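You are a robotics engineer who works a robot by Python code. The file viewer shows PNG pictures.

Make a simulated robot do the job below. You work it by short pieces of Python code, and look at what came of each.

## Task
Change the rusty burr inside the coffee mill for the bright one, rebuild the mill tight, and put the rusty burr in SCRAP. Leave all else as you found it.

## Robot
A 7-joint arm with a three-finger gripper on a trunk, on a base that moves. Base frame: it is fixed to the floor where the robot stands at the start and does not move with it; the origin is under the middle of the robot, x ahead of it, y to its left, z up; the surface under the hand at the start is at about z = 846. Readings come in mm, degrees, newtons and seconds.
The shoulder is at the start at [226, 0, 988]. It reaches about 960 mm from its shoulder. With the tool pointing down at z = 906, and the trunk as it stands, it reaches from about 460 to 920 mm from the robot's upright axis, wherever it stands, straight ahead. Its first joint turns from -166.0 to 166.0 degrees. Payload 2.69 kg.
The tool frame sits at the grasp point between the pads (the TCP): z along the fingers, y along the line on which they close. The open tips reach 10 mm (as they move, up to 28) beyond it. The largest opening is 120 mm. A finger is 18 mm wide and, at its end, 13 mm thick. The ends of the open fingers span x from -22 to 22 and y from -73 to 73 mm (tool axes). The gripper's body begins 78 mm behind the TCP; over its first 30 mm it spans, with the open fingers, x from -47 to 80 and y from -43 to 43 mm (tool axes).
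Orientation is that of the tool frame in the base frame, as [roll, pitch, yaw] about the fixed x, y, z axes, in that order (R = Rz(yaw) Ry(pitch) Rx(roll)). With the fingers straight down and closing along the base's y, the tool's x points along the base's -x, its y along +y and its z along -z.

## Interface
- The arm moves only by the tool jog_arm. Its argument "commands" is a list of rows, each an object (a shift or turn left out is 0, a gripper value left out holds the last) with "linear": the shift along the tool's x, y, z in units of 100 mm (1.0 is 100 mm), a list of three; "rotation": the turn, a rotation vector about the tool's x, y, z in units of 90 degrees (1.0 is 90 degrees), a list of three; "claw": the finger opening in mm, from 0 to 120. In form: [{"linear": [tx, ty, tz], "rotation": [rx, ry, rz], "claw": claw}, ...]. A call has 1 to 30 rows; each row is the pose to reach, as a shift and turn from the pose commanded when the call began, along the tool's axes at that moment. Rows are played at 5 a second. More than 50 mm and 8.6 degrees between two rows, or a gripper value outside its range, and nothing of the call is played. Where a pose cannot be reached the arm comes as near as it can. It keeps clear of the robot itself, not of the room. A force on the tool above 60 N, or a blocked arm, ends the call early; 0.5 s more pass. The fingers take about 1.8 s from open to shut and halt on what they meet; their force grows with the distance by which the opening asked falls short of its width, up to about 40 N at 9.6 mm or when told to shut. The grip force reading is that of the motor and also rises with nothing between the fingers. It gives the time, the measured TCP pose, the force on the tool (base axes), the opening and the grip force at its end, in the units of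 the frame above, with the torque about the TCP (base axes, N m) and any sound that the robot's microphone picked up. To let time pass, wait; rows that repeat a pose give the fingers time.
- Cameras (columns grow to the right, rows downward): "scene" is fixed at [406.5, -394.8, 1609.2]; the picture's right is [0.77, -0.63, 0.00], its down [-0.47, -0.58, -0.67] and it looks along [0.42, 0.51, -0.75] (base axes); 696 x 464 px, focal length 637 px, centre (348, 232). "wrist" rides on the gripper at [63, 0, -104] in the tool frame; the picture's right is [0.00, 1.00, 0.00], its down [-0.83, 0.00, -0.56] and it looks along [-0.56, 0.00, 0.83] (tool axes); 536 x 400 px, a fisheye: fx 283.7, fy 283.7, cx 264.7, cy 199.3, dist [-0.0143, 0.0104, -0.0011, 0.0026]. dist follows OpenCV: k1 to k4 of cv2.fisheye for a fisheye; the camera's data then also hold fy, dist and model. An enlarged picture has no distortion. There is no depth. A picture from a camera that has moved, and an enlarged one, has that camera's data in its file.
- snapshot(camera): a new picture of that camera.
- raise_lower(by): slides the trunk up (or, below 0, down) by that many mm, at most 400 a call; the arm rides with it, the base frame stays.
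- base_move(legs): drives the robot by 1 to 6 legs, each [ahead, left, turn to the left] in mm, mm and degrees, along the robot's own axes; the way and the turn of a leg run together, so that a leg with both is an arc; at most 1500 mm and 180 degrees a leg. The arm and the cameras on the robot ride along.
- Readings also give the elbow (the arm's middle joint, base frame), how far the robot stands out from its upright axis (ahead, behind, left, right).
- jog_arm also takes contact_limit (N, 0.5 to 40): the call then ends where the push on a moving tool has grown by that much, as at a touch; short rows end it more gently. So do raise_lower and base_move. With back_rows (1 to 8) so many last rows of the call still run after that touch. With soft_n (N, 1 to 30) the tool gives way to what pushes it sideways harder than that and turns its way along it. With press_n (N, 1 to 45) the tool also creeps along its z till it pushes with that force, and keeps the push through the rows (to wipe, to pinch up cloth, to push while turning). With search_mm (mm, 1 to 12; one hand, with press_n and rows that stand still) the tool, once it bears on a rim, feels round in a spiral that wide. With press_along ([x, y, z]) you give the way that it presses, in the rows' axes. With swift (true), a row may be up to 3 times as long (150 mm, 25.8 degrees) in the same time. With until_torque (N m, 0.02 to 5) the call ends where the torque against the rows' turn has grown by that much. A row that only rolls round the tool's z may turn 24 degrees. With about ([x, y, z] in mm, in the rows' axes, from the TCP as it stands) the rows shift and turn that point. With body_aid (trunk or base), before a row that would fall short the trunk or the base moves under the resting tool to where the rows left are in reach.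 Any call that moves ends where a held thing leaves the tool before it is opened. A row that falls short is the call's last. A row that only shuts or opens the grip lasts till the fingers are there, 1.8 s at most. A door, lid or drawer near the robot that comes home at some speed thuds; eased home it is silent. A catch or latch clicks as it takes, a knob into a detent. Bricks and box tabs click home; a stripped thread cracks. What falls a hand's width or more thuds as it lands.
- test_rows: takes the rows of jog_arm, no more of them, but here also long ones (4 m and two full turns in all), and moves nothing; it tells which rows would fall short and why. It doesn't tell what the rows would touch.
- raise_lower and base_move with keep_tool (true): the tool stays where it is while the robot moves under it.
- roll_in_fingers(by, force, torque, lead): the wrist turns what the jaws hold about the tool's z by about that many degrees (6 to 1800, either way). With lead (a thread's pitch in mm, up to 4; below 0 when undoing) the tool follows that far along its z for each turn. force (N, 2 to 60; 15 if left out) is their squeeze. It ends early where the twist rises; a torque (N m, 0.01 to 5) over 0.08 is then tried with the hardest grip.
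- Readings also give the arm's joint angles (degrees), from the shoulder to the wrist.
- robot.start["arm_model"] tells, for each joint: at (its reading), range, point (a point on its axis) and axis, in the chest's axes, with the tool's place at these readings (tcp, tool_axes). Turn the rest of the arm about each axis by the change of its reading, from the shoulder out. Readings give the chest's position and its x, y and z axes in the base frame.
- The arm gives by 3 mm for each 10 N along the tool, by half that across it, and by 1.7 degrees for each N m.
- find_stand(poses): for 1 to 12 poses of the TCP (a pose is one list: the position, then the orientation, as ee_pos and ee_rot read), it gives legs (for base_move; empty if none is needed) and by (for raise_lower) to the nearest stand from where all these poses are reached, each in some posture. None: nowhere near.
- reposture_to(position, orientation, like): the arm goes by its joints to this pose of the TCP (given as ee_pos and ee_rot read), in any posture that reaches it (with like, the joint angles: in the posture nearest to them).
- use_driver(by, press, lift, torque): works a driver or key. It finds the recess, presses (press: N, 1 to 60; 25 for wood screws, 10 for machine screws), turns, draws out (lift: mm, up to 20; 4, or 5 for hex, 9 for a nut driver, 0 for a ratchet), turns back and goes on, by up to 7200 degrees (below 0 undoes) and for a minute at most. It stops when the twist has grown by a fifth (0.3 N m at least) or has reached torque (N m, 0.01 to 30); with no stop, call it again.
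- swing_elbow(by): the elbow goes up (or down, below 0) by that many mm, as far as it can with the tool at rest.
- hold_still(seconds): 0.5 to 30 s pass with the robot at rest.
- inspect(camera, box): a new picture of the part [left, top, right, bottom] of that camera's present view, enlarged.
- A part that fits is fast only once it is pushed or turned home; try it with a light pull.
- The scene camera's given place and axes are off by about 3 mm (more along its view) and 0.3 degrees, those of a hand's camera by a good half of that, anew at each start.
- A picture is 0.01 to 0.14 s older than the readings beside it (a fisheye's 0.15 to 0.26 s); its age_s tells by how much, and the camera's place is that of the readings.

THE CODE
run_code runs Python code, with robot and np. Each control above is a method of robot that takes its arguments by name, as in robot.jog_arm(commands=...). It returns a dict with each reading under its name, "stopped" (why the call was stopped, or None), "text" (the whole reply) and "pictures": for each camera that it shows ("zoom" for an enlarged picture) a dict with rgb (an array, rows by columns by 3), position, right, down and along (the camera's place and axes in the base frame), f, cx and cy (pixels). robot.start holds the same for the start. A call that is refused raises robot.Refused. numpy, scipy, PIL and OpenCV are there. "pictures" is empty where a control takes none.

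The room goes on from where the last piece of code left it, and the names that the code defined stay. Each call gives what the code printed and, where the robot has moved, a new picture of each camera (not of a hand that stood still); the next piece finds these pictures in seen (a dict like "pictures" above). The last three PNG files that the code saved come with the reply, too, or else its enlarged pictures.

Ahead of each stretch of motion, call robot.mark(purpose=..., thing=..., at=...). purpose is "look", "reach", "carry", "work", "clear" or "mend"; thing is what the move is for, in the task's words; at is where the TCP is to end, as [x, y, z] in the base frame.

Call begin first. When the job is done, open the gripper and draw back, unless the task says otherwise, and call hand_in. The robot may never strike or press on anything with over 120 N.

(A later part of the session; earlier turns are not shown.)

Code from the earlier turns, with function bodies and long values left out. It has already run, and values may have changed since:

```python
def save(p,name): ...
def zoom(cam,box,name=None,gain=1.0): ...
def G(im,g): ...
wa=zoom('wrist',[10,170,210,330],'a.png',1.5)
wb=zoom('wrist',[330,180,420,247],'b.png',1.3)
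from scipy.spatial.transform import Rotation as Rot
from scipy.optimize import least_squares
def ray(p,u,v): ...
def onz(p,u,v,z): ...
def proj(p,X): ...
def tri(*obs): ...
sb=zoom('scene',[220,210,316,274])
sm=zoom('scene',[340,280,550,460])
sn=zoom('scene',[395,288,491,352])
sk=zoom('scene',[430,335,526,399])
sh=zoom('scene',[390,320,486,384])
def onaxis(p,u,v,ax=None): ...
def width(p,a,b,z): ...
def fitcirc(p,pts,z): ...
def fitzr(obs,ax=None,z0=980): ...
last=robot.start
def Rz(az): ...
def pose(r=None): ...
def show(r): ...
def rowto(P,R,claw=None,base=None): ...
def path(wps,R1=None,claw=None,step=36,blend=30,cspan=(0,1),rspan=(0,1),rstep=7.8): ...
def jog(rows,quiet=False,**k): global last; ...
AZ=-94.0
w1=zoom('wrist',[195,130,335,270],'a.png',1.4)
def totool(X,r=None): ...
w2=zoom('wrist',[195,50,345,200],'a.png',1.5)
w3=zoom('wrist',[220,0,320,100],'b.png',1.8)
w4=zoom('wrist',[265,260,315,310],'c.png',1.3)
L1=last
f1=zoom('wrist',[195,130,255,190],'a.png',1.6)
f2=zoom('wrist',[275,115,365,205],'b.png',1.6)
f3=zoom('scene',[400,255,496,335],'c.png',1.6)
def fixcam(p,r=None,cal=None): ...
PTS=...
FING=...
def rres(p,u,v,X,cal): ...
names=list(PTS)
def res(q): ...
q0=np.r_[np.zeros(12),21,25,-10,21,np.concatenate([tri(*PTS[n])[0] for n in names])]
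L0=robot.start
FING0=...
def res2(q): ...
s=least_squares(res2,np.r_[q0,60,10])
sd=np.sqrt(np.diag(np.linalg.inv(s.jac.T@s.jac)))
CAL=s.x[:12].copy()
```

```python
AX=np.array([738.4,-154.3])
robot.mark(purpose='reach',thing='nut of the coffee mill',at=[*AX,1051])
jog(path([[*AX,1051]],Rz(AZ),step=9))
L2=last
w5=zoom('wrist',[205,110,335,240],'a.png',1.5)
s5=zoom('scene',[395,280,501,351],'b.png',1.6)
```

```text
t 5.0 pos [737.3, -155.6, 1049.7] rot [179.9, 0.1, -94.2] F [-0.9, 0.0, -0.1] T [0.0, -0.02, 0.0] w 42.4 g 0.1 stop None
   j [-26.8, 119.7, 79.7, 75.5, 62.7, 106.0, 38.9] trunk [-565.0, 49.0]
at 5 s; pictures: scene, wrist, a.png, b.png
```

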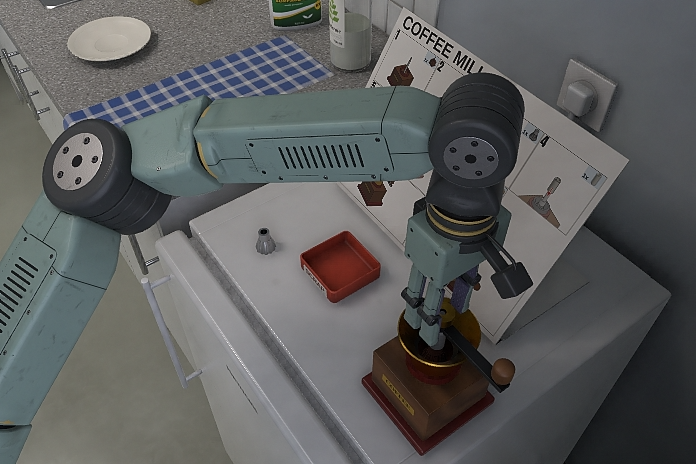

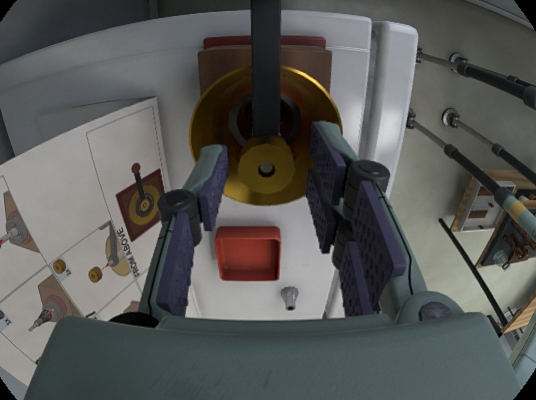

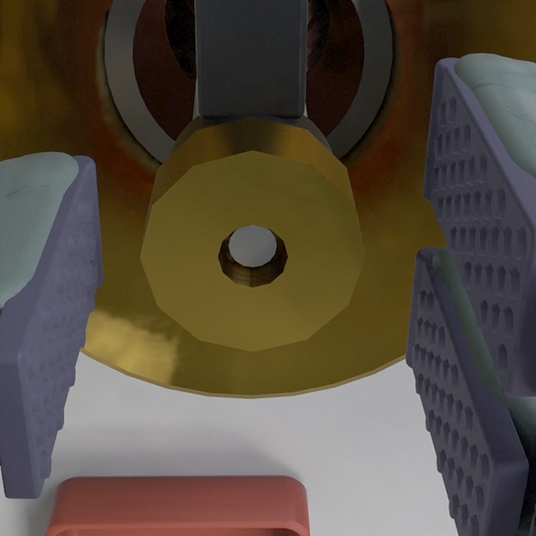

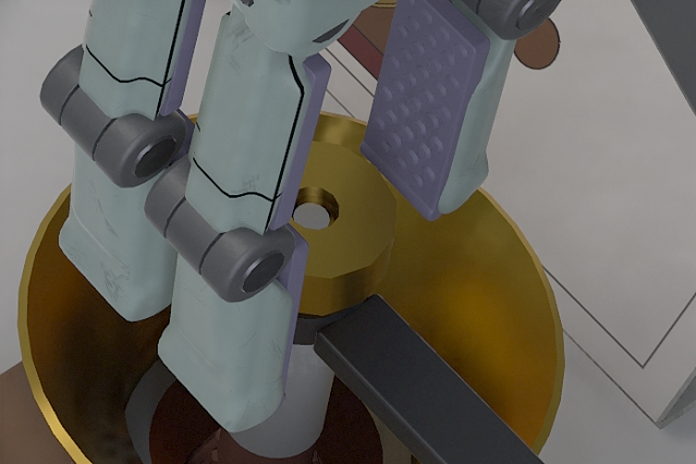

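```python
F=fixcam
X,e=tri((F(sn),346,172),(F(w5),253,255)); print(X,e,totool(X))
X,e=tri((F(w1),285,68),(F(w5),253,255)); print(X,e,totool(X))
for z in (1030,1032,1034,1036): print(z,onz(F(w5),253,255,z),onz(F(w1),285,68,z),width(F(w5),(140,255),(365,255),z),width(F(w1),(193,68),(376,68),z),width(F(sn),(254,172),(438,172),z))
p,R=pose()
print(proj(F(s5),[p+R.apply([9,-21.1,27.2]),p+R.apply([-9,-21.1,27.2])]))
print(totool(w5['position']),last['robot x, y, heading'],L1['robot x, y, heading'],last['chest position'],L1['chest position'])
def fk(r):
    m=robot.start['arm_model']; T=np.array(m['tcp'],float); A=np.array(m['tool_axes'],float)
    for i in range(6,-1,-1):
        ax=np.array(m['axis'][i]); ax=ax/np.linalg.norm(ax)
        Ri=Rot.from_rotvec(ax*(r['joint angles'][i]-m['at'][i]),degrees=True); pt=np.array(m['point'][i])
        T=pt+Ri.apply(T-pt)
    return T
for r in (L0,L1,L2): print(fk(r),np.array(r['ee_pos'])-fk(r))
```

```text
[ 738.81 -154.06 1033.04] [0.08, 0.08] [-1.61 -1.43 16.66]
[ 738.58 -154.17 1033.51] [0.24, 0.24] [-1.49 -1.2  16.19]
1030 [ 738.9  -152.37 1030.  ] [ 738.37 -152.62 1030.  ] 28.456806531097538 28.729933379930593 27.7758787032531
1032 [ 738.85 -153.42 1032.  ] [ 738.35 -153.48 1032.  ] 28.00001383793143 28.35362217183605 27.679977602371554
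1034 [ 738.81 -154.48 1034.  ] [ 738.34 -154.34 1034.  ] 27.543221144765212 27.977310963741516 27.584076501490205
1036 [ 738.76 -155.53 1036.  ] [ 738.33 -155.2  1036.  ] 27.086428451598994 27.600999755646978 27.488175400608732
[[436.28 229.63]
 [365.66 157.8 ]]
[  60.02   -0.63 -103.91] [-0.8, 0.1, -0.1] [-0.8, 0.1, -0.1] [127.0, 0.4, 987.7] [126.9, 0.4, 987.7]
[430.65  33.46  69.04] [126.05   0.44 987.56]
[ 613.38 -153.81   90.2 ] [126.02   0.91 988.  ]
[ 612.01 -154.4    62.83] [125.29  -1.2  986.87]
at 5 s; pictures: none, as the robot has not moved
```

```python
for r,w in ((L0,wa),(L1,w1),(L2,w5),(L2,L2['pictures']['wrist']),(L2,seen['wrist'])):
    p,R=pose(r)
    with np.printoptions(precision=4): print(totool(w['position'],r),R.inv().apply(w['right']),R.inv().apply(w['along']),w['position'])
r=robot.snapshot(camera='wrist'); print(r['text']); print(r.keys())
print(L2['text'])
```

```text
Traceback (most recent call last):
  File "code14", line 2, in <module>
    for r,w in ((L0,wa),(L1,w1),(L2,w5),(L2,L2['pictures']['wrist']),(L2,seen['wrist'])):
                                            ~~~~~~~~~~~~~~^^^^^^^^^
KeyError: 'wrist'
at 5 s; pictures: none, as the robot has not moved
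```

```python
for r,w in ((L0,wa),(L1,w1),(L2,w5),(L2,seen['wrist'])):
    p,R=pose(r)
    with np.printoptions(precision=4): print(totool(w['position'],r),R.inv().apply(w['right']),R.inv().apply(w['along']),w['position'])
r=robot.snapshot(camera='wrist'); print(r['text']); print(r.keys())
print(L2['text'])
```

```text
[  63.7   -0.4 -104.3] [0.0043 1.     0.0008] [-0.5554  0.0018  0.8315] [ 493.    33.5 1160.9]
[  62.9799   -0.3772 -103.5094] [ 0.004   1.     -0.0031] [-0.5581  0.0048  0.8298] [ 734.9 -215.9 1181.6]
[  60.021    -0.6299 -103.9062] [ 0.0046  1.0001 -0.0001] [-0.5552  0.0026  0.8317] [ 733.7 -215.7 1153.5]
[  60.021    -0.6299 -103.9062] [ 0.0046  1.0001 -0.0001] [-0.5552  0.0026  0.8317] [ 733.7 -215.7 1153.5]
taken
dict_keys(['stopped', 'text', 'taken', 'pictures'])
time: 5.0
ee_pos: [737.3, -155.6, 1049.7]
ee_rot: [179.9, 0.1, -94.2]
wrist_force: [-0.9, 0.0, -0.1]
ft_torque: [0.0, -0.02, 0.0]
width: 42.4
grip_force: 0.1
joint angles: [-26.8, 119.7, 79.7, 75.5, 62.7, 106.0, 38.9]
elbow: [518.4, 109.2, 1172.6]
joints allow a turn about the tool's z of: [130.0, -210.0]
trunk travel left (down, up): [-565.0, 49.0]
robot x, y, heading: [-0.8, 0.1, -0.1]
stands out: [789.0, 306.0, 306.0, 306.0]
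chest position: [127.0, 0.4, 987.7]
chest axes: [[1.0, 0.0, 0.0], [0.0, 1.0, 0.0], [0.0, 0.0, 1.0]]
at 5 s; pictures: none, as the robot has not moved
```

```python
c=F(w1); p,R=pose(L1)
HC={'position':R.inv().apply(c['position']-p),**{k:R.inv().apply(c[k]) for k in ('right','down','along')}}
print(HC)
def H(w):
    q=dict(w); q.update(HC); return q
def SH(s,anchors,r=None):
    """scene camera in the tool frame, shifted so that known tool points fall on their pixels"""
    p,R=pose(r); c=F(s); q=dict(s)
    q['position']=R.inv().apply(c['position']-p)
    for k in ('right','down','along'): q[k]=R.inv().apply(c[k])
    ds=[]
    for X,(u,v) in anchors:
        o,d=ray(q,u,v); e=np.array(X)-o; ds.append(e-(e@d)*d)
    if ds: q['position']=q['position']+np.mean(ds,0)
    return q
sq=SH(s5,[((9,-21.1,27.2),(431,222)),((-9,-21.1,27.2),(360,151))])
print(tri((sq,314,206),(H(w5),253,255)))
for z in (15,16,17,18): print(onz(H(w5),253,255,z),width(H(w5),(140,255),(365,255),z))
```

```text
{'position': array([  65.09,   -3.01, -104.6 ]), 'right': array([ 0.01,  1.  , -0.01]), 'down': array([-0.83,  0.  , -0.56]), 'along': array([-0.56,  0.01,  0.83])}
(array([ 0.71, -0.92, 16.11]), [0.45, 0.45])
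[ 1.81 -0.89 15.  ] 27.338024953065432
[ 1.28 -0.87 16.  ] 27.566610785753006
[ 0.75 -0.85 17.  ] 27.795196618440585
[ 0.22 -0.83 18.  ] 28.023782451128163
at 5 s; pictures: none, as the robot has not moved
```

```python
def trow(x=0,y=0,z=0,rot=(0,0,0),claw=None):
    d={'linear':[x/100,y/100,z/100],'rotation':[a/90 for a in rot]}
    if claw is not None: d['claw']=float(claw)
    return d
robot.mark(purpose='work',thing='nut of the coffee mill (unscrew it)',at=[*AX,1052])
jog([trow(0.8,-1.1,-0.4,claw=34)]*2)
last=robot.roll_in_fingers(by=-360,force=25,torque=1.0,lead=-1.25); show(last)
L3=last
w6=zoom('wrist',[205,110,335,240],'a.png',1.5)
s6=zoom('scene',[395,280,501,351],'b.png',1.6)
```

```text
t 5.5 pos [738.7, -156.2, 1051.8] rot [179.9, 0.2, -93.7] F [1.0, 0.0, 0.0] T [-0.03, 0.03, 0.0] w 34.3 g 0.1 stop None
   j [-26.5, 119.8, 79.9, 75.0, 62.7, 106.1, 38.6] trunk [-565.0, 49.0]
t 17.8 pos [738.2, -155.5, 1054.8] rot [179.8, 0.2, 86.1] F [0.4, 0.2, -0.2] T [0.02, -0.01, 0.02] w 40.5 g 0.0 stop None
   j [-27.4, 123.9, 84.4, 75.2, 57.9, 102.4, -139.4] trunk [-565.0, 48.0]
   > mean force: [-0.86, -0.17, -2.5]
   > fingers rolled: -360.0
   > strokes: 3
at 18 s; pictures: scene, wrist, a.png, b.png
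```

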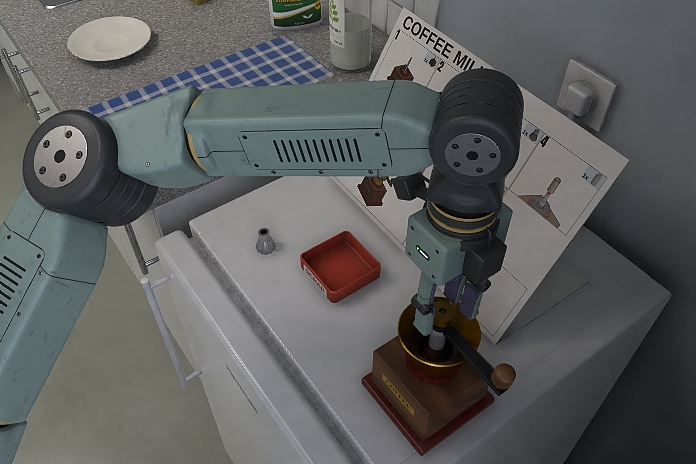

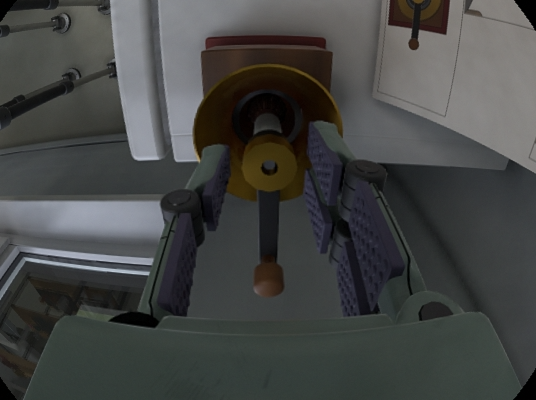

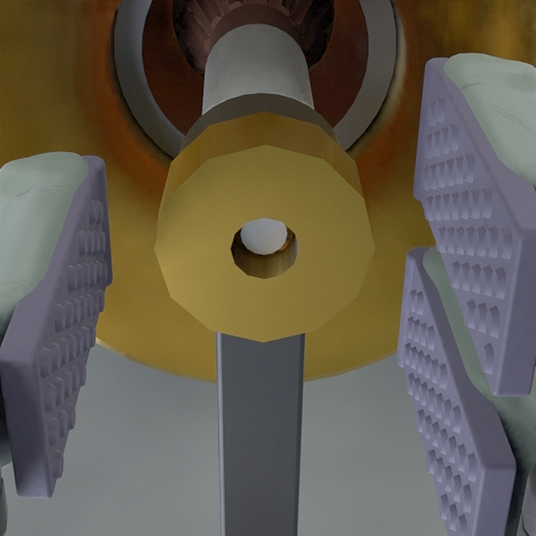

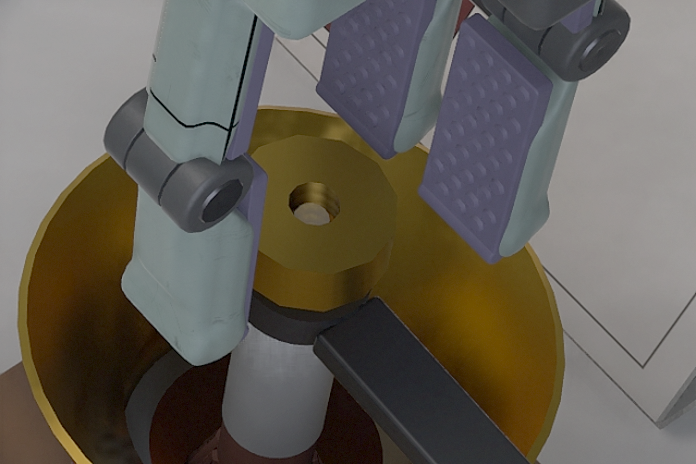

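```python
for z in (17,18,19,20): print(onz(H(w6),264.5,248,z),width(H(w6),(154,248),(374,248),z))
print(onaxis(F(s5),314,206),onaxis(F(s6),315,203))
sq=SH(s6,[((22,20.2,27.2),(492,265)),((4,20.2,27.2),(418,192)),((-4,20.2,27.2),(386,160)),((-22,20.2,27.2),(316,88))])
print(tri((sq,315,203),(H(w6),264.5,248)))
print(fk(L2),fk(L3),L3['chest position'],totool(w6['position']))
sk2=zoom('scene',[430,335,526,399],'a.png',1.6)
```

```text
[ 1.72  0.55 17.  ] 27.073833606218066
[ 1.2   0.58 18.  ] 27.296486997876983
[ 0.68  0.61 19.  ] 27.519140389535902
[ 0.16  0.64 20.  ] 27.74179378119482
[ 738.48 -154.41 1033.98] [ 738.52 -154.46 1034.88]
(array([ 0.78,  0.39, 19.11]), [0.26, 0.26])
[ 612.01 -154.4    62.83] [ 612.42 -155.57   66.07] [126.6, -0.4, 988.3] [  64.31   -0.84 -103.23]
at 18 s; pictures: a.png
```

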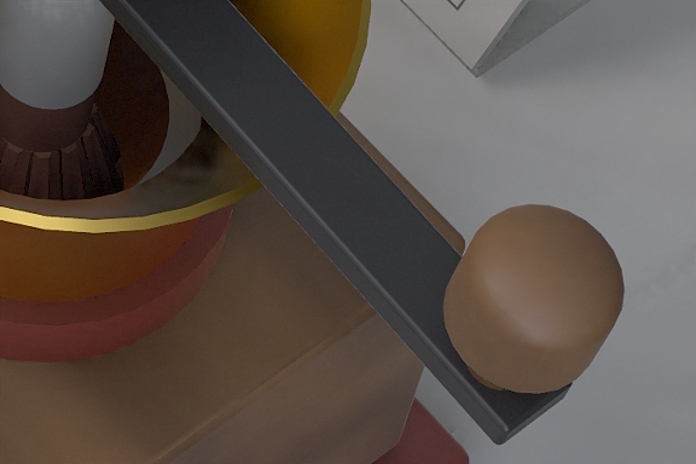

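```python
robot.mark(purpose='work',thing='nut of the coffee mill (unscrew it)',at=[*AX,1056])
jog([trow(0.6,0,1.8)])
last=robot.roll_in_fingers(by=-1080,force=15,lead=-1.25); show(last)
L4=last
w7=zoom('wrist',[205,110,335,240],'a.png',1.5)
s7=zoom('scene',[395,280,501,351],'b.png',1.6)
```

```text
t 18.5 pos [736.3, -155.8, 1053.0] rot [179.8, 0.2, 86.1] F [-0.2, -0.3, 0.6] T [0.0, -0.01, -0.05] w 40.5 g 0.1 stop None
   j [-27.5, 122.3, 82.5, 75.8, 59.7, 103.5, -140.4] trunk [-565.0, 48.0]
t 61.4 pos [739.7, -155.0, 1057.5] rot [-179.9, -0.1, 87.3] F [0.6, 0.3, -0.5] T [0.0, 0.03, -0.03] w 40.5 g 0.0 stop None
   j [-26.9, 123.7, 84.1, 74.4, 58.3, 103.6, -140.4] trunk [-565.0, 48.0]
   > mean force: [0.03, -0.14, -1.54]
   > fingers rolled: -1080.0
   > strokes: 7
at 61 s; pictures: scene, wrist, a.png, b.png
```

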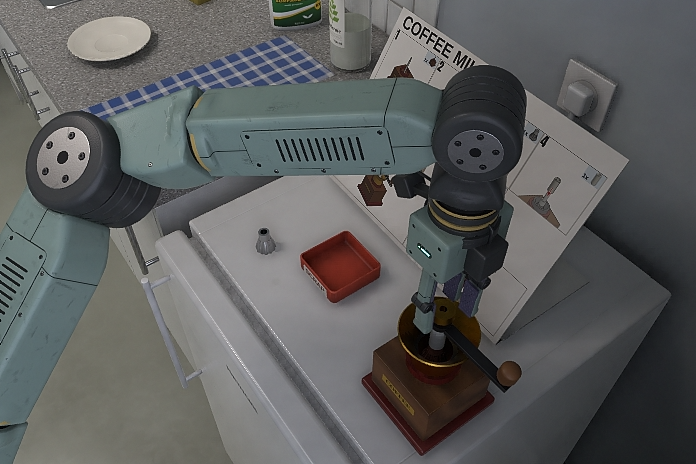

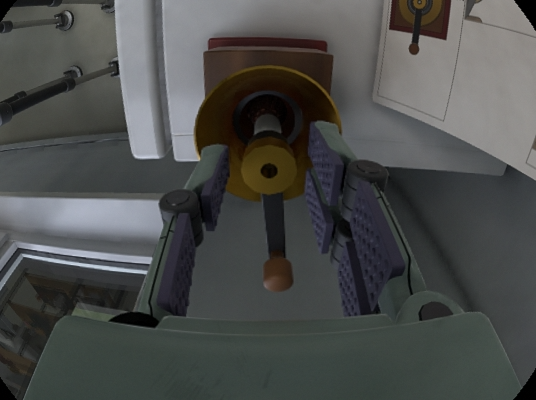

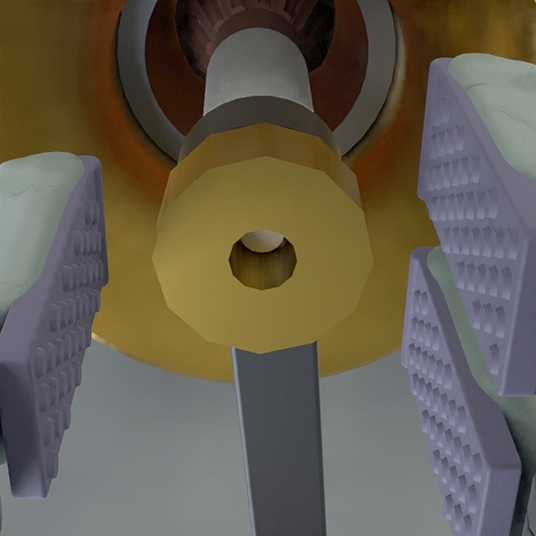

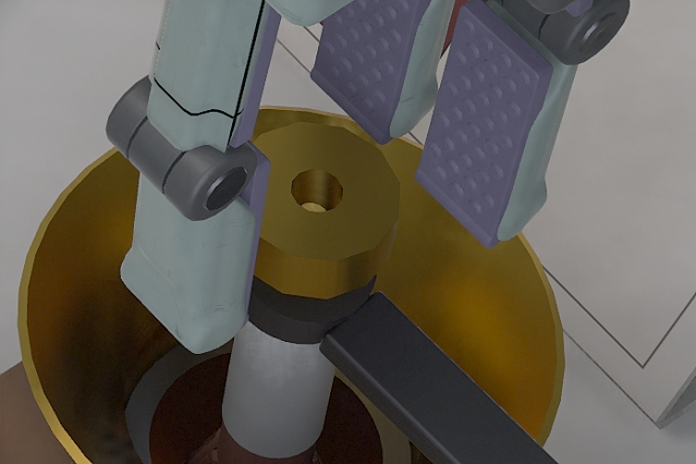

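```python
print(onaxis(F(s7),317,190))
robot.mark(purpose='work',thing='nut of the coffee mill (unscrew it)',at=[*AX,1063])
last=robot.roll_in_fingers(by=-1620,force=15,lead=-1.25); show(last)
L5=last
w8=zoom('wrist',[205,110,335,240],'a.png',1.5)
s8=zoom('scene',[395,280,501,351],'b.png',1.6)
```

```text
[ 738.47 -154.39 1038.61]
t 72.2 pos [738.1, -156.4, 1061.8] rot [-180.0, -0.1, 97.7] F [-0.3, -0.1, -0.6] T [-0.02, -0.02, -0.01] w 27.0 g 39.8 stop it has come off its thread and is still held
   j [-26.1, 121.6, 80.8, 73.6, 61.2, 106.4, -152.0] trunk [-565.0, 48.0]
   > fingers rolled: -190.0
   > strokes: 2
   > stopped: it has come off its thread and is still held
at 72 s; pictures: scene, wrist, a.png, b.png
```

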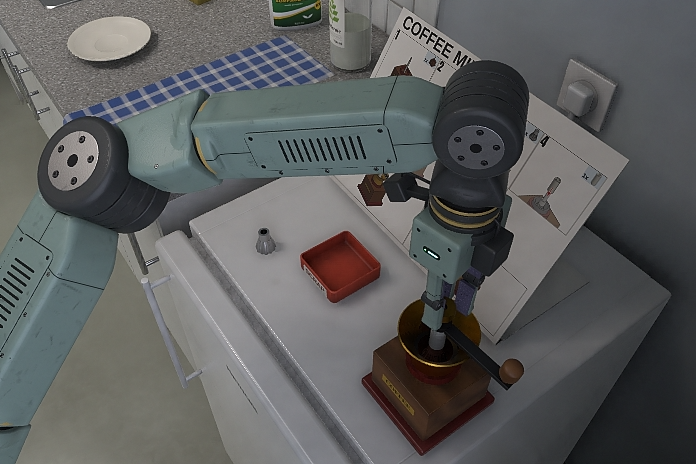

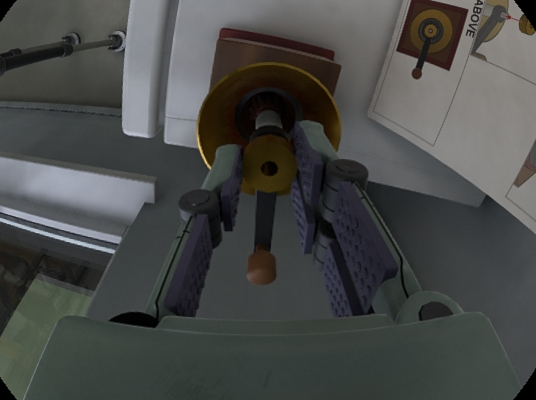

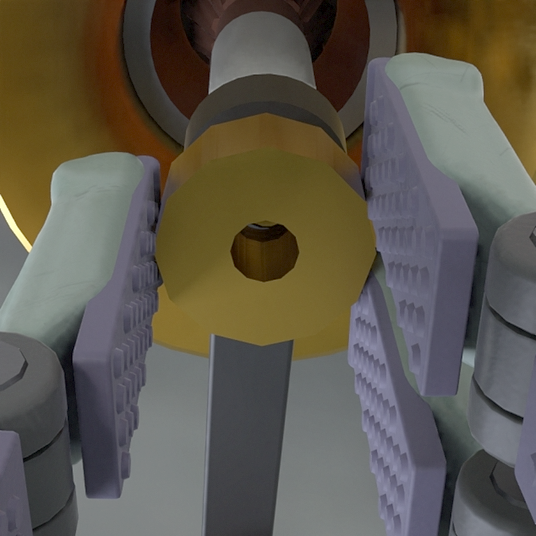

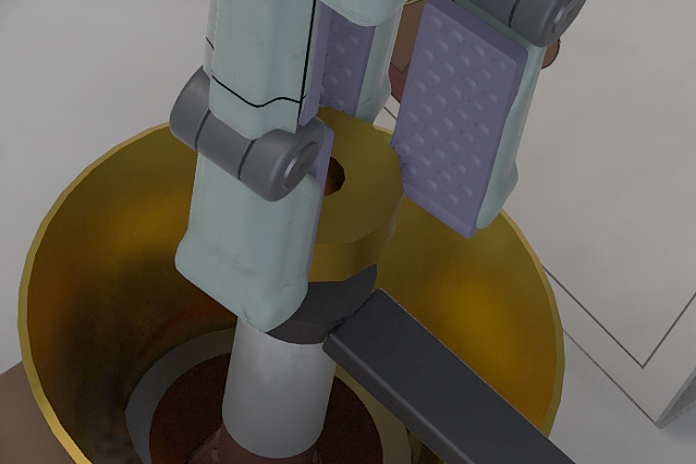

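```python
NUT=np.array([668.,8.])
p,R=pose()
robot.mark(purpose='carry',thing='nut (set it aside)',at=[*NUT,877])
rows=path([[p[0],p[1],1095],[*NUT,1075],[*NUT,888]],Rz(0),blend=[18,70],rspan=(0.05,0.9))
print(len(rows)); jog(rows)
def touch(dist,lim=3,st=1.6,**k):
    n=int(np.ceil(dist/st)); return jog([trow(0,0,dist*(i+1)/n) for i in range(n)],contact_limit=lim,**k)
touch(18)
L6=last
w9=zoom('wrist',[205,110,335,240],'a.png',1.3)
s9=zoom('scene',[395,288,491,352],'b.png',1.7)
s9b=zoom('scene',[270,290,366,354],'c.png',1.3)
```

```text
17
t 76.0 pos [667.7, 6.9, 888.2] rot [179.8, -0.3, 0.1] F [0.4, 0.3, -0.1] T [-0.01, -0.01, 0.02] w 27.0 g 39.8 stop None
   j [-58.6, 101.5, 76.9, 111.8, 74.4, 97.4, -55.6] trunk [-565.0, 48.0]
t 77.7 pos [669.1, 8.0, 882.7] rot [179.8, -0.3, 0.1] F [-0.2, 0.0, 0.2] T [0.0, -0.01, -0.03] w 27.0 g 40.1 stop stopped in row 6: the force on the tool changed by as much as was asked; the commanded pose now lies on the row's line, as far along as the tool got
   j [-58.8, 101.1, 77.5, 112.2, 75.0, 96.9, -55.6] trunk [-564.0, 49.0]
   > stopped in row 6: the force on the tool changed by as much as was asked; the commanded pose now lies on the row's line, as far along as the tool got
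at 78 s; pictures: scene, wrist, a.png, b.png, c.png
```

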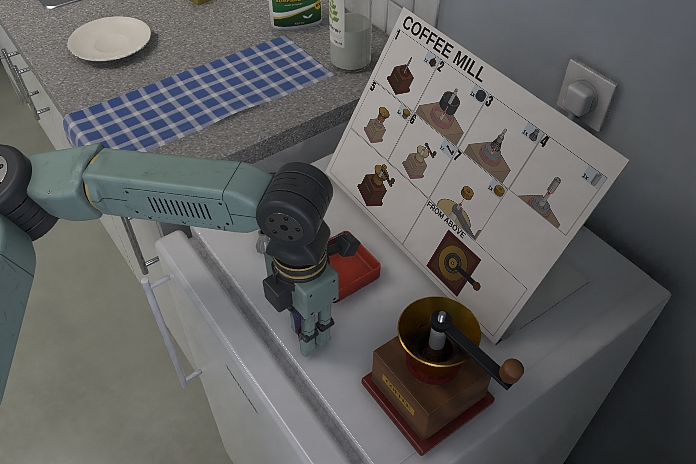

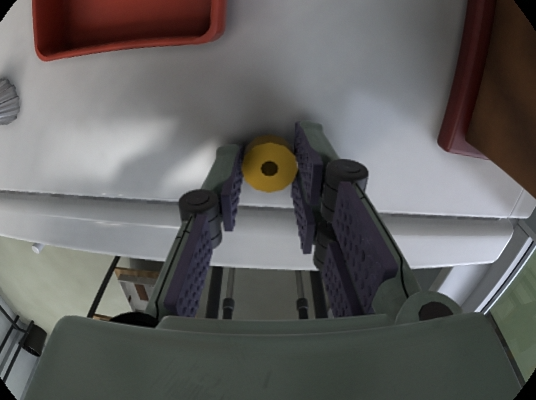

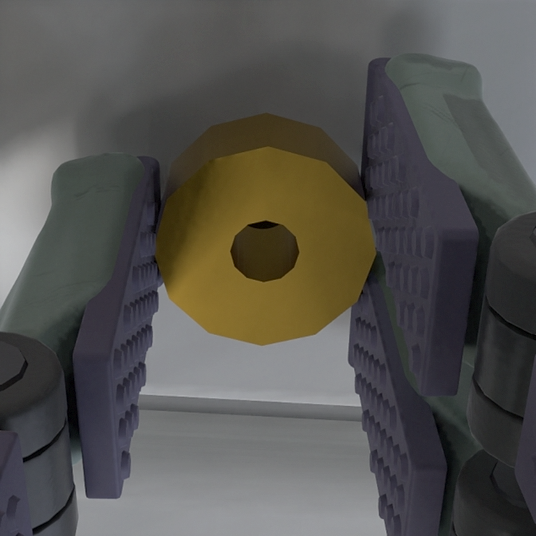

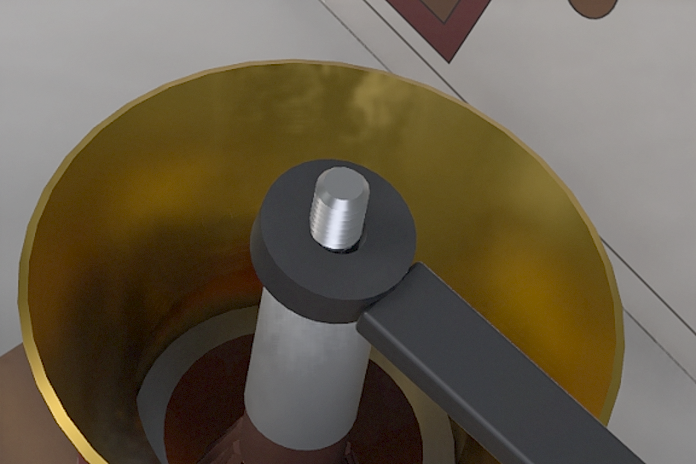

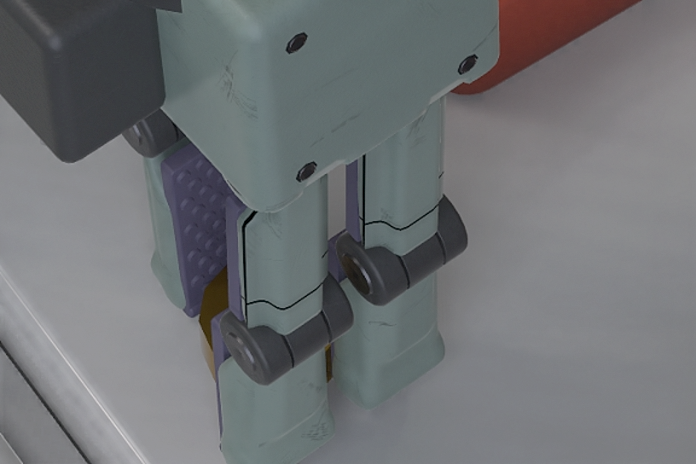

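```python
sk3=zoom('scene',[440,335,536,399],'a.png',1.6)
w10=zoom('wrist',[420,100,500,180],'b.png',1.6)
s10=zoom('scene',[345,350,441,414],'c.png',1.6)
```

```text
at 78 s; pictures: a.png, b.png, c.png
```

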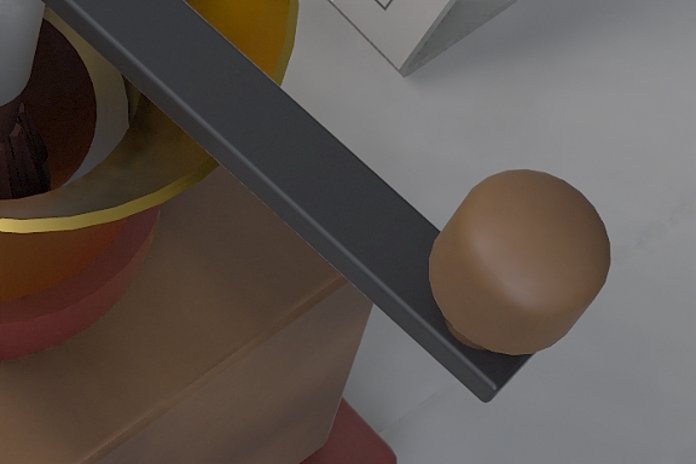

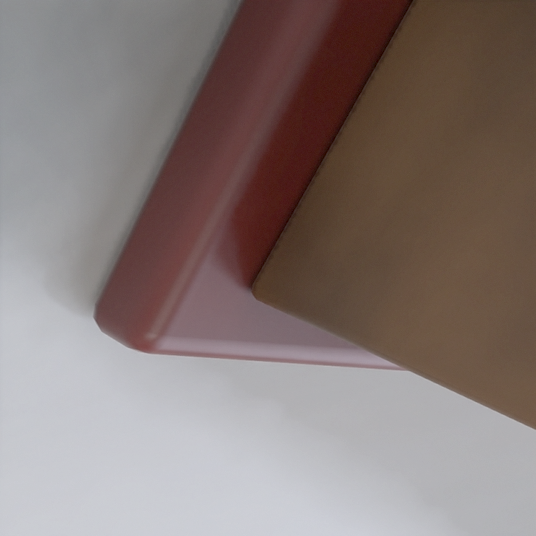

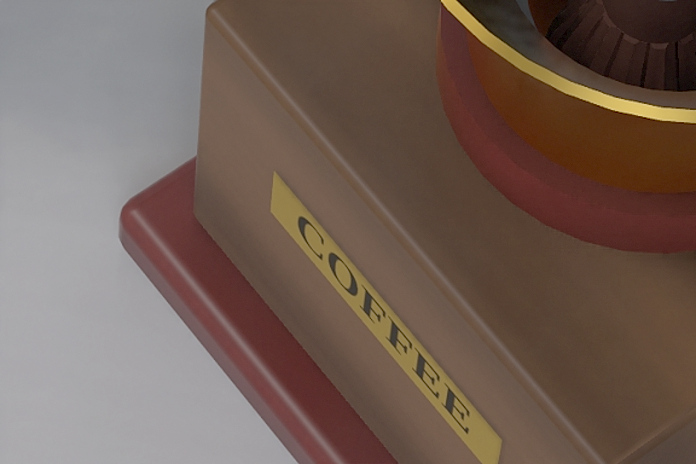

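```python
print('plate top',tri((F(w10),252,292),(F(s10),194,216)))
print('plate bottom',tri((F(w10),93,318),(F(s10),119,239)))
print('shaft top',onaxis(F(s9),344,184))
print('hub top',onaxis(F(s9),337,229))
Fs=lambda obs:[(F(p),u,v) for p,u,v in obs]
print('hub bottom',fitzr(Fs([(sn,251,262),(sn,270,300),(sn,300,318),(sn,340,324)]),z0=1012))
print('hopper rim',fitzr(Fs([(sn,19,295),(sn,300,60),(sn,624,320),(sn,66,160),(sn,560,175),(sh,1070-696,340),(sh,850-696,262),(sh,1250-696,293)])))
print('sleeve bottom',fitzr(Fs([(sh,976-696,170),(sh,1033-696,218),(sh,1088-696,183),(sh,992-696,204),(sh,1070-696,208)])))
print('ring top inner',fitzr(Fs([(sh,897-696,190),(sh,925-696,130),(sh,975-696,103),(sh,1155-696,215),(sh,1135-696,275),(sh,1140-696,160)])))
# crank model: x along arm, z up, origin hub top centre
def crankres(q):
    zh,r0,r1,hw,dz,a0,a1,t1,ro1,ox,oy,oz=q; out=[]
    def add(p,u,v,X):
        o,d=ray(F(p),u,v); e=X-o; out.append(e-(e@d)*d)
    R0=Rot.from_euler('z',a0,degrees=True); O=np.r_[AX,zh]
    for p,u,v,X in ((sn,349,313,(r0,-hw,dz)),(sn,417,269,(r0,hw,dz)),(sk,511,402,(r1,-hw,dz)),(sk,579,352,(r1,hw,dz))): add(p,u,v,O+R0.apply(X))
    R1=Rot.from_euler('xyz',[ro1,t1,a1],degrees=True); O1=O+[ox,oy,oz]
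    for p,u,v,X in ((s9,337,229,(0,0,0)),(s9,361,315,(r0,-hw,dz)),(s9,421,263,(r0,hw,dz)),(sk3,491,391,(r1,-hw,dz))): add(p,u,v,O1+R1.apply(X))
    out.append([ox/1.5,oy/1.5,(oz-0.6)/1,ro1/5,(hw-6.8)*2])
    return np.concatenate(out)
s=least_squares(crankres,[1019,12,100,7,-1,-94,-86,4,0,0,0,0]); print(s.x,s.cost)
# wrist view of the arm before the nut was lifted
for z in (1016,1014,1012):
    pp,RR=pose(L5); 
    a=[pp+RR.apply(onz(H(w8),u,v,pp[2]-z)) for u,v in ((252,345),(241,530))]; print(z,a,[np.degrees(np.arctan2(x[1]-AX[1],x[0]-AX[0])) for x in a])
```

```text
plate top (array([ 690.31, -100.54,  862.68]), [0.73, 0.73])
plate bottom (array([681.71, -90.38, 849.65]), [0.83, 0.83])
shaft top [ 738.49 -154.42 1030.44]
hub top [ 738.65 -154.64 1018.48]
hub bottom (array([1010.3 ,   12.04]), array([-0.05,  0.22,  0.01, -0.17]))
hopper rim (array([997.2 ,  47.04]), array([-0.28, -0.11,  0.17, -0.35,  0.41, -0.16,  0.5 , -0.19]))
sleeve bottom (array([968.76,   9.  ]), array([ 0.08, -0.2 , -0.03,  0.4 , -0.25]))
ring top inner (array([958.13,  20.86]), array([ 0.02,  0.02, -0.32, -0.02, -0.07,  0.38]))
[1018.14   11.7    99.52    6.8    -2.29  -93.57  -85.15    8.16    0.04    0.07   -0.5     0.57] 0.156742963330824
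1016 [array([ 741.9 , -186.88, 1015.95]), array([ 745.67, -226.42, 1015.88])] [np.float64(-83.86989328444535), np.float64(-84.24428007120402)]
1014 [array([ 742.1 , -188.13, 1013.94]), array([ 745.93, -228.2 , 1013.87])] [np.float64(-83.75112135523122), np.float64(-84.18565503601548)]
1012 [array([ 742.31, -189.39, 1011.94]), array([ 746.18, -229.98, 1011.87])] [np.float64(-83.64089577626474), np.float64(-84.12980079551949)]
at 78 s; pictures: none, as the robot has not moved
```

```python
robot.mark(purpose='clear',thing='nut',at=[*NUT,930])
jog([trow(0,0,0.8,claw=36)])
Rc=Rot.from_euler('xyz',[0,9,-84.5],degrees=True); Oc=np.array([*AX,1017.7])
Rt=Rc*Rot.from_euler('x',180,degrees=True)
Pg=Oc+Rc.apply([42,0,19.2]); Pp=Oc+Rc.apply([42,0,19.2+28])
robot.mark(purpose='reach',thing='crank',at=list(Pg))
rows=path([[*NUT,1090],Oc+Rc.apply([42,0,19.2+75]),Pp],Rt,blend=[90,35],rspan=(0.15,0.92))
print(len(rows),Pg,Pp); jog(rows)
L7=last
w11=zoom('wrist',[170,40,370,260],'a.png',1.6)
s11=zoom('scene',[410,290,530,390],'b.png',1.6)
snut=zoom('scene',[270,305,366,369],'c.png',1.3)
```

```text
t 78.3 pos [667.0, 8.6, 881.9] rot [179.8, -0.3, 0.1] F [0.1, -0.1, -0.6] T [0.02, 0.0, -0.01] w 36.2 g 0.0 stop None
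   j [-59.0, 101.0, 77.6, 112.4, 75.1, 96.9, -55.6] trunk [-564.0, 49.0]
17 [ 742.66 -198.58 1030.09] [ 743.08 -202.94 1057.75]
t 81.1 pos [713.5, -110.3, 1095.0] rot [-178.7, 6.0, -59.2] F [0.5, 0.1, -0.5] T [0.0, 0.0, 0.0] w 36.2 g 0.0 stop None
   j [-29.7, 123.7, 77.1, 74.1, 61.3, 115.2, 6.4] trunk [-564.0, 49.0]
   > out of reach, approached as far as the arm can: row 12 (row 12: joint 2, 6 at its end (1 is at the shoulder); short by 19.0 mm and 5.0 degrees)
at 81 s; pictures: scene, wrist, a.png, b.png, c.png
```

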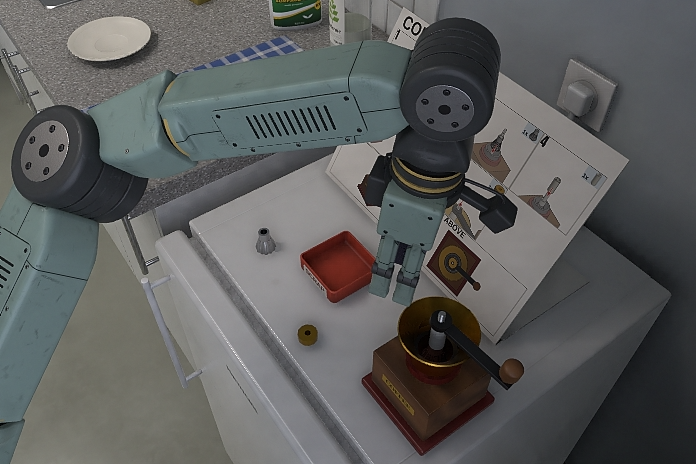

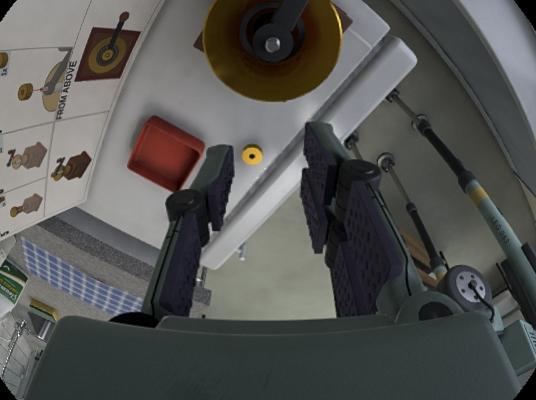

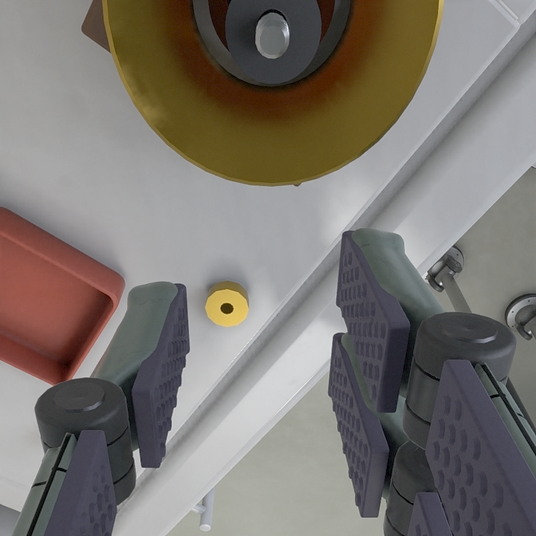

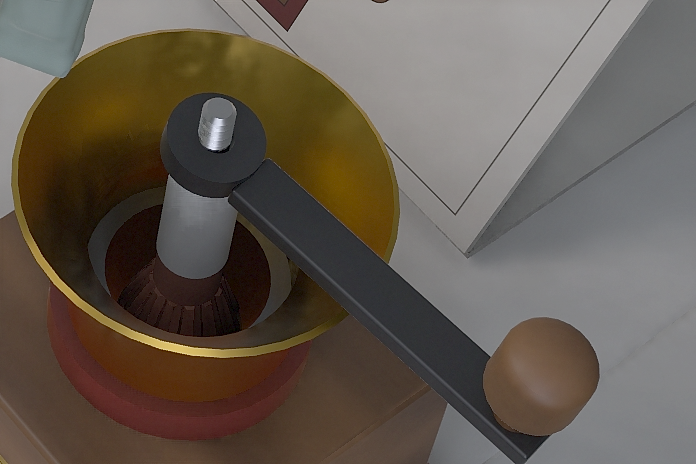

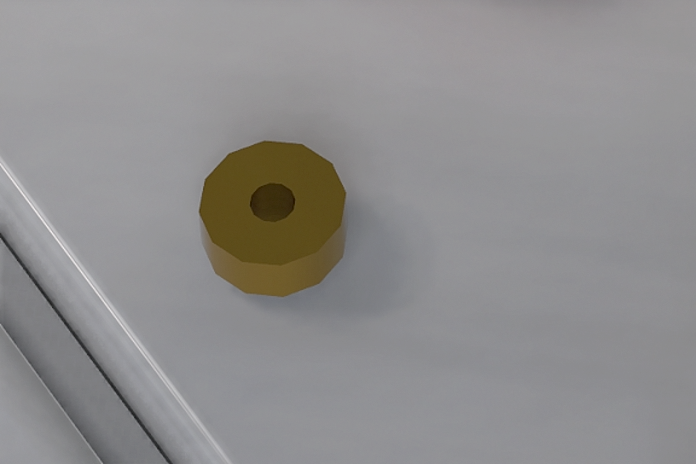

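```python
print(robot.test_rows(commands=[trow(0,0,0)])['text'])
print(robot.test_rows(commands=[rowto(Pp,Rt),rowto(Pg,Rt)])['text'])
rows=path([Oc+Rc.apply([42,0,19.2+50]),Pp],Rt,blend=25)
print(len(rows),robot.test_rows(commands=rows)['text'])
M=robot.start['arm_model']
def fkq(q):
    T=np.array(M['tcp'],float); R=Rot.from_matrix(np.array(M['tool_axes'],float).T); E=np.array(M['point'][3],float)
    for i in range(6,-1,-1):
        ax=np.array(M['axis'][i]); ax=ax/np.linalg.norm(ax)
        Ri=Rot.from_rotvec(ax*(q[i]-M['at'][i]),degrees=True); pt=np.array(M['point'][i])
        T=pt+Ri.apply(T-pt); R=Ri*R
        if i<3: E=pt+Ri.apply(E-pt)
    return T,R,E
def ik(P,R,j2,cz=987.6,q0=None):
    q0=np.array(last['joint angles'],float) if q0 is None else q0
    def f(q):
        T,Rr,E=fkq(q); return np.r_[T+[126,0.4,cz]-P,(Rr.inv()*R).as_rotvec(degrees=True)*3,q[1]-j2]
    s=least_squares(f,q0); return s.x.round(1),round(s.cost,2)
for cz in (987.6,1035):
    for n,P,R in (('Pp',Pp,Rt),('Pg',Pg,Rt),('hi',Oc+Rc.apply([42,0,69]),Rt),('top',np.r_[AX,1110],Rz(AZ)),('mid',[670,-40,1100],Rz(AZ))):
        print(cz,n,ik(np.array(P),R,123,cz))
```

```text
every row is in reach
every row is in reach
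6 every row is in reach
987.6 Pp (array([-12. , 123. ,  89.4,  63.9,  64.6, 112.2,  30. ]), np.float64(0.0))
987.6 Pg (array([-14.5, 123. ,  91.9,  68.9,  62.7, 107.8,  28.9]), np.float64(0.0))
987.6 hi (array([ -9.7, 123. ,  87.5,  59.5,  66.6, 115.7,  31.1]), np.float64(0.0))
987.6 top (array([-22.6, 123. ,  77.6,  65.5,  62.8, 113. ,  41.8]), np.float64(0.0))
987.6 mid (array([-49.5, 123. ,  67.4,  88.4,  55.3, 109.7,  42.1]), np.float64(0.0))
1035 Pp (array([-14.5, 123. ,  94.4,  70.9,  61.6, 104.7,  28.2]), np.float64(0.0))
1035 Pg (array([-16.1, 123. ,  97. ,  74.8,  60.6, 100.5,  27.6]), np.float64(0.0))
1035 hi (array([-12.9, 123. ,  92.4,  67.4,  62.8, 108.1,  28.9]), np.float64(0.0))
1035 top (array([-26.6, 123. ,  82.5,  73.6,  59.4, 105. ,  40.6]), np.float64(0.0))
1035 mid (array([-52.7, 123. ,  72. ,  95.2,  54.6, 102. ,  42.2]), np.float64(0.0))
at 81 s; pictures: scene, wrist
```

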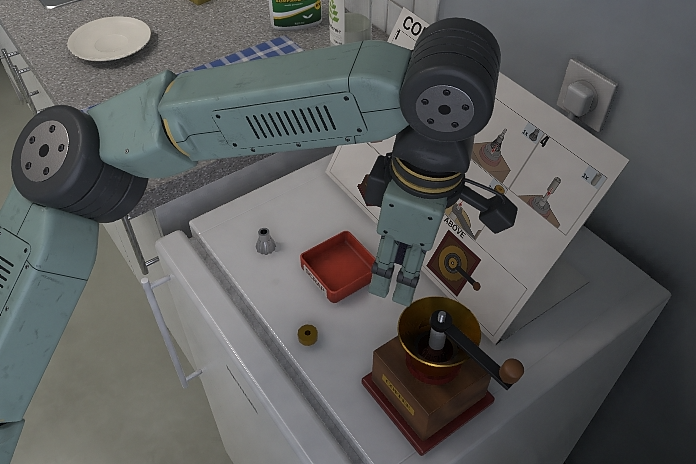

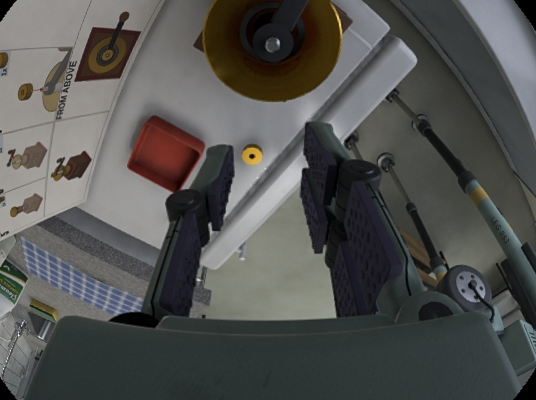

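```python
robot.mark(purpose='reach',thing='crank',at=list(Pg))
last=robot.raise_lower(by=40,keep_tool=True); show(last)
def go(rows,**k):
    t=robot.test_rows(commands=rows)['text']
    if 'every row is in reach' not in t: raise RuntimeError(t)
    return jog(rows,**k)
go(path([Oc+Rc.apply([42,0,19.2+60]),Pp],Rt,claw=26,blend=25))
L7=last
w11=zoom('wrist',[180,60,360,240],'a.png',1.6)
s11=zoom('scene',[410,290,530,390],'b.png',1.6)
```

```text
t 82.4 pos [713.3, -111.6, 1094.0] rot [-178.7, 6.0, -59.1] F [0.2, -0.1, 0.2] T [-0.01, 0.01, 0.03] w 36.2 g 0.0 stop None
   j [-31.9, 121.0, 78.0, 80.4, 62.1, 111.0, 4.0] trunk [-604.0, 9.0]
t 84.1 pos [743.4, -204.1, 1058.0] rot [-179.9, 9.1, -84.5] F [0.5, -1.0, 0.7] T [-0.02, 0.0, -0.05] w 25.9 g 0.0 stop None
   j [-14.0, 116.7, 84.5, 69.6, 70.3, 111.8, 26.0] trunk [-604.0, 9.0]
at 84 s; pictures: scene, wrist, a.png, b.png
```

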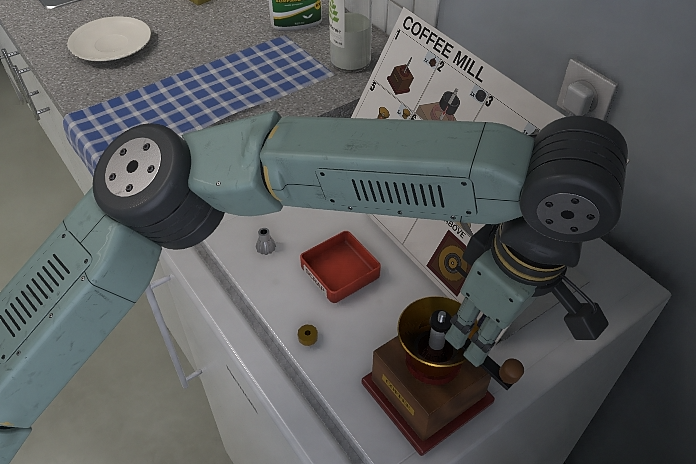

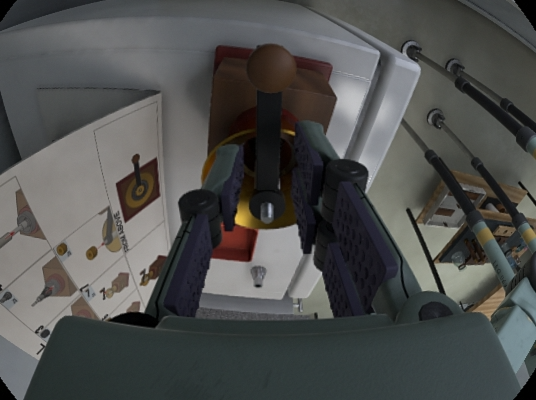

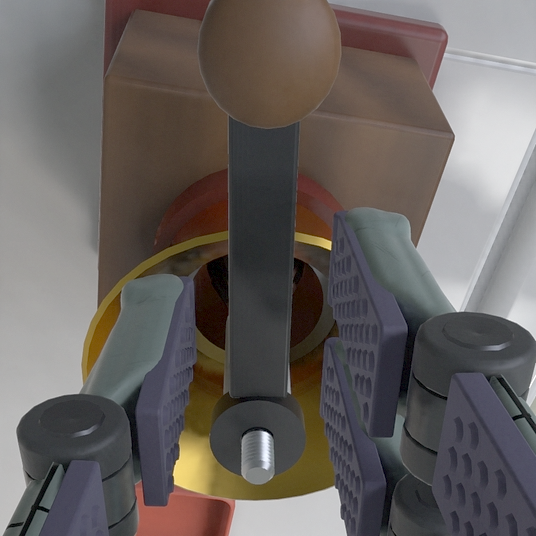

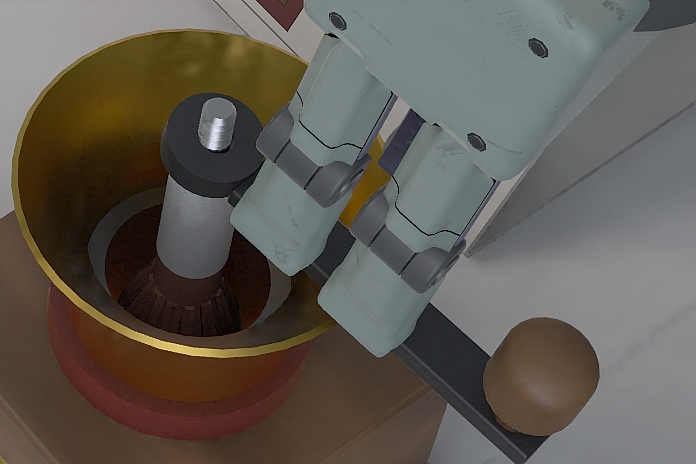

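```python
w12=zoom('wrist',[238,88,298,148],'a.png',2.0); w13=zoom('wrist',[238,168,298,228],'b.png',1.8)
sq=SH(s11,[])
print('shaft top',tri((sq,219,109),(H(w11),258,474)), tri((F(s11),219,109),(F(w11),258,474)))
print('hub top',tri((sq,215,138),(H(w11),258,440)))
for z in (48,50,52):
    print(z,onz(H(w11),263.5,135,z),width(H(w11),(229,135),(298,135),z),onz(H(w11),260.5,390,z),width(H(w11),(231,390),(290,390),z),width(H(w11),(210,440),(305,440),z-3))
# end corner from the scene ray, on the plane y_tool = side of the arm
q=SH(sk3,[]); o,d=ray(q,491,391)
for y in (6,7,8): print(y,o+d*(y-o[1])/d[1])
q=SH(s9,[]); o,d=ray(q,361,315)
for y in (6,7,8): print(y,o+d*(y-o[1])/d[1])
```

```text
shaft top (array([-45.01,   0.19,  36.07]), [0.28, 0.28]) (array([ 738.49, -154.18, 1029.39]), [0.32, 0.32])
hub top (array([-42.71,   0.38,  47.06]), [0.17, 0.17])
48 [30.34  0.65 48.  ] 13.574925139655427 [-28.45   0.92  48.  ] 14.209674077377173 23.460404755296913
50 [29.88  0.69 50.  ] 13.752844566833147 [-29.68   0.97  50.  ] 14.395912826115735 23.77405424041054
52 [29.42  0.74 52.  ] 13.93076399401087 [-30.9    1.02  52.  ] 14.582151574854297 24.087703725524165
6 [56.92  6.   51.21]
7 [56.95  7.   49.41]
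8 [56.99  8.   47.62]
6 [-31.56   6.    51.07]
7 [-31.27   7.    49.27]
8 [-30.98   8.    47.48]
at 84 s; pictures: a.png, b.png
```

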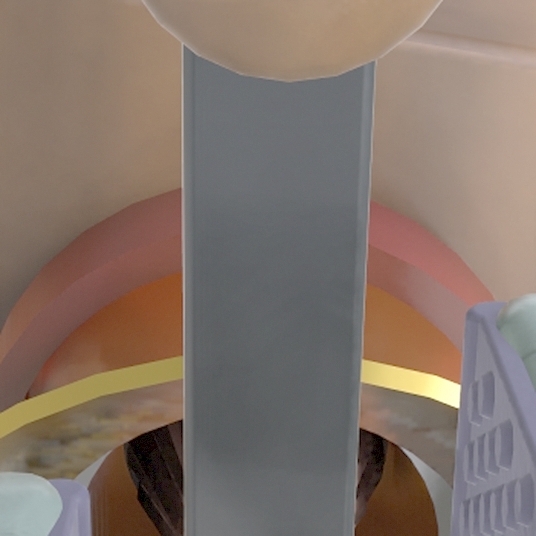

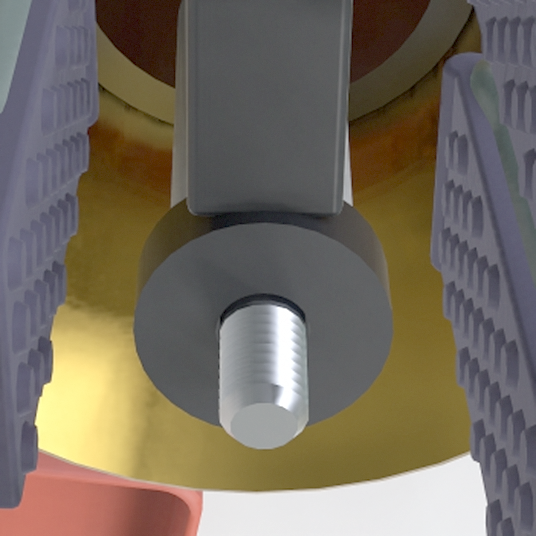

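```python
for z in (45,47,49,51): print(z,onz(H(w13),263.5,328,z),width(H(w13),(134,328),(393,328),z),width(H(w13),(187,200),(343,200),z+2.3),width(H(w12),(183,100),(375,100),z+2.3))
print(tri((SH(s9,[]),337,229),(H(w13),263.5,328)))
robot.mark(purpose='reach',thing='crank',at=list(Pg))
jog([trow(0,0.5*u,28.3*u,claw=22) for u in (0.2,0.5,0.8,1)])
L8=last
w14=zoom('wrist',[205,110,335,260],'a.png',1.7)
s14=zoom('scene',[420,300,530,390],'b.png',1.6)
```

```text
45 [-40.9    0.36  45.  ] 23.74422318932762 13.913493286469992 13.971557550500304
47 [-42.31   0.4   47.  ] 24.061667131810076 14.09669052340463 14.155519312383204
49 [-43.73   0.45  49.  ] 24.379111074292535 14.279887760339268 14.339481074266104
51 [-45.15   0.49  51.  ] 24.69655501677499 14.463084997273903 14.523442836149
(array([-42.62,   0.23,  47.03]), [0.29, 0.29])
t 85.3 pos [741.8, -197.5, 1028.6] rot [-179.9, 9.1, -84.5] F [0.7, -0.8, 0.9] T [0.01, 0.01, -0.01] w 21.9 g 0.1 stop None
   j [-16.3, 114.7, 84.9, 74.4, 71.0, 109.2, 24.2] trunk [-604.0, 9.0]
at 85 s; pictures: scene, wrist, a.png, b.png
```

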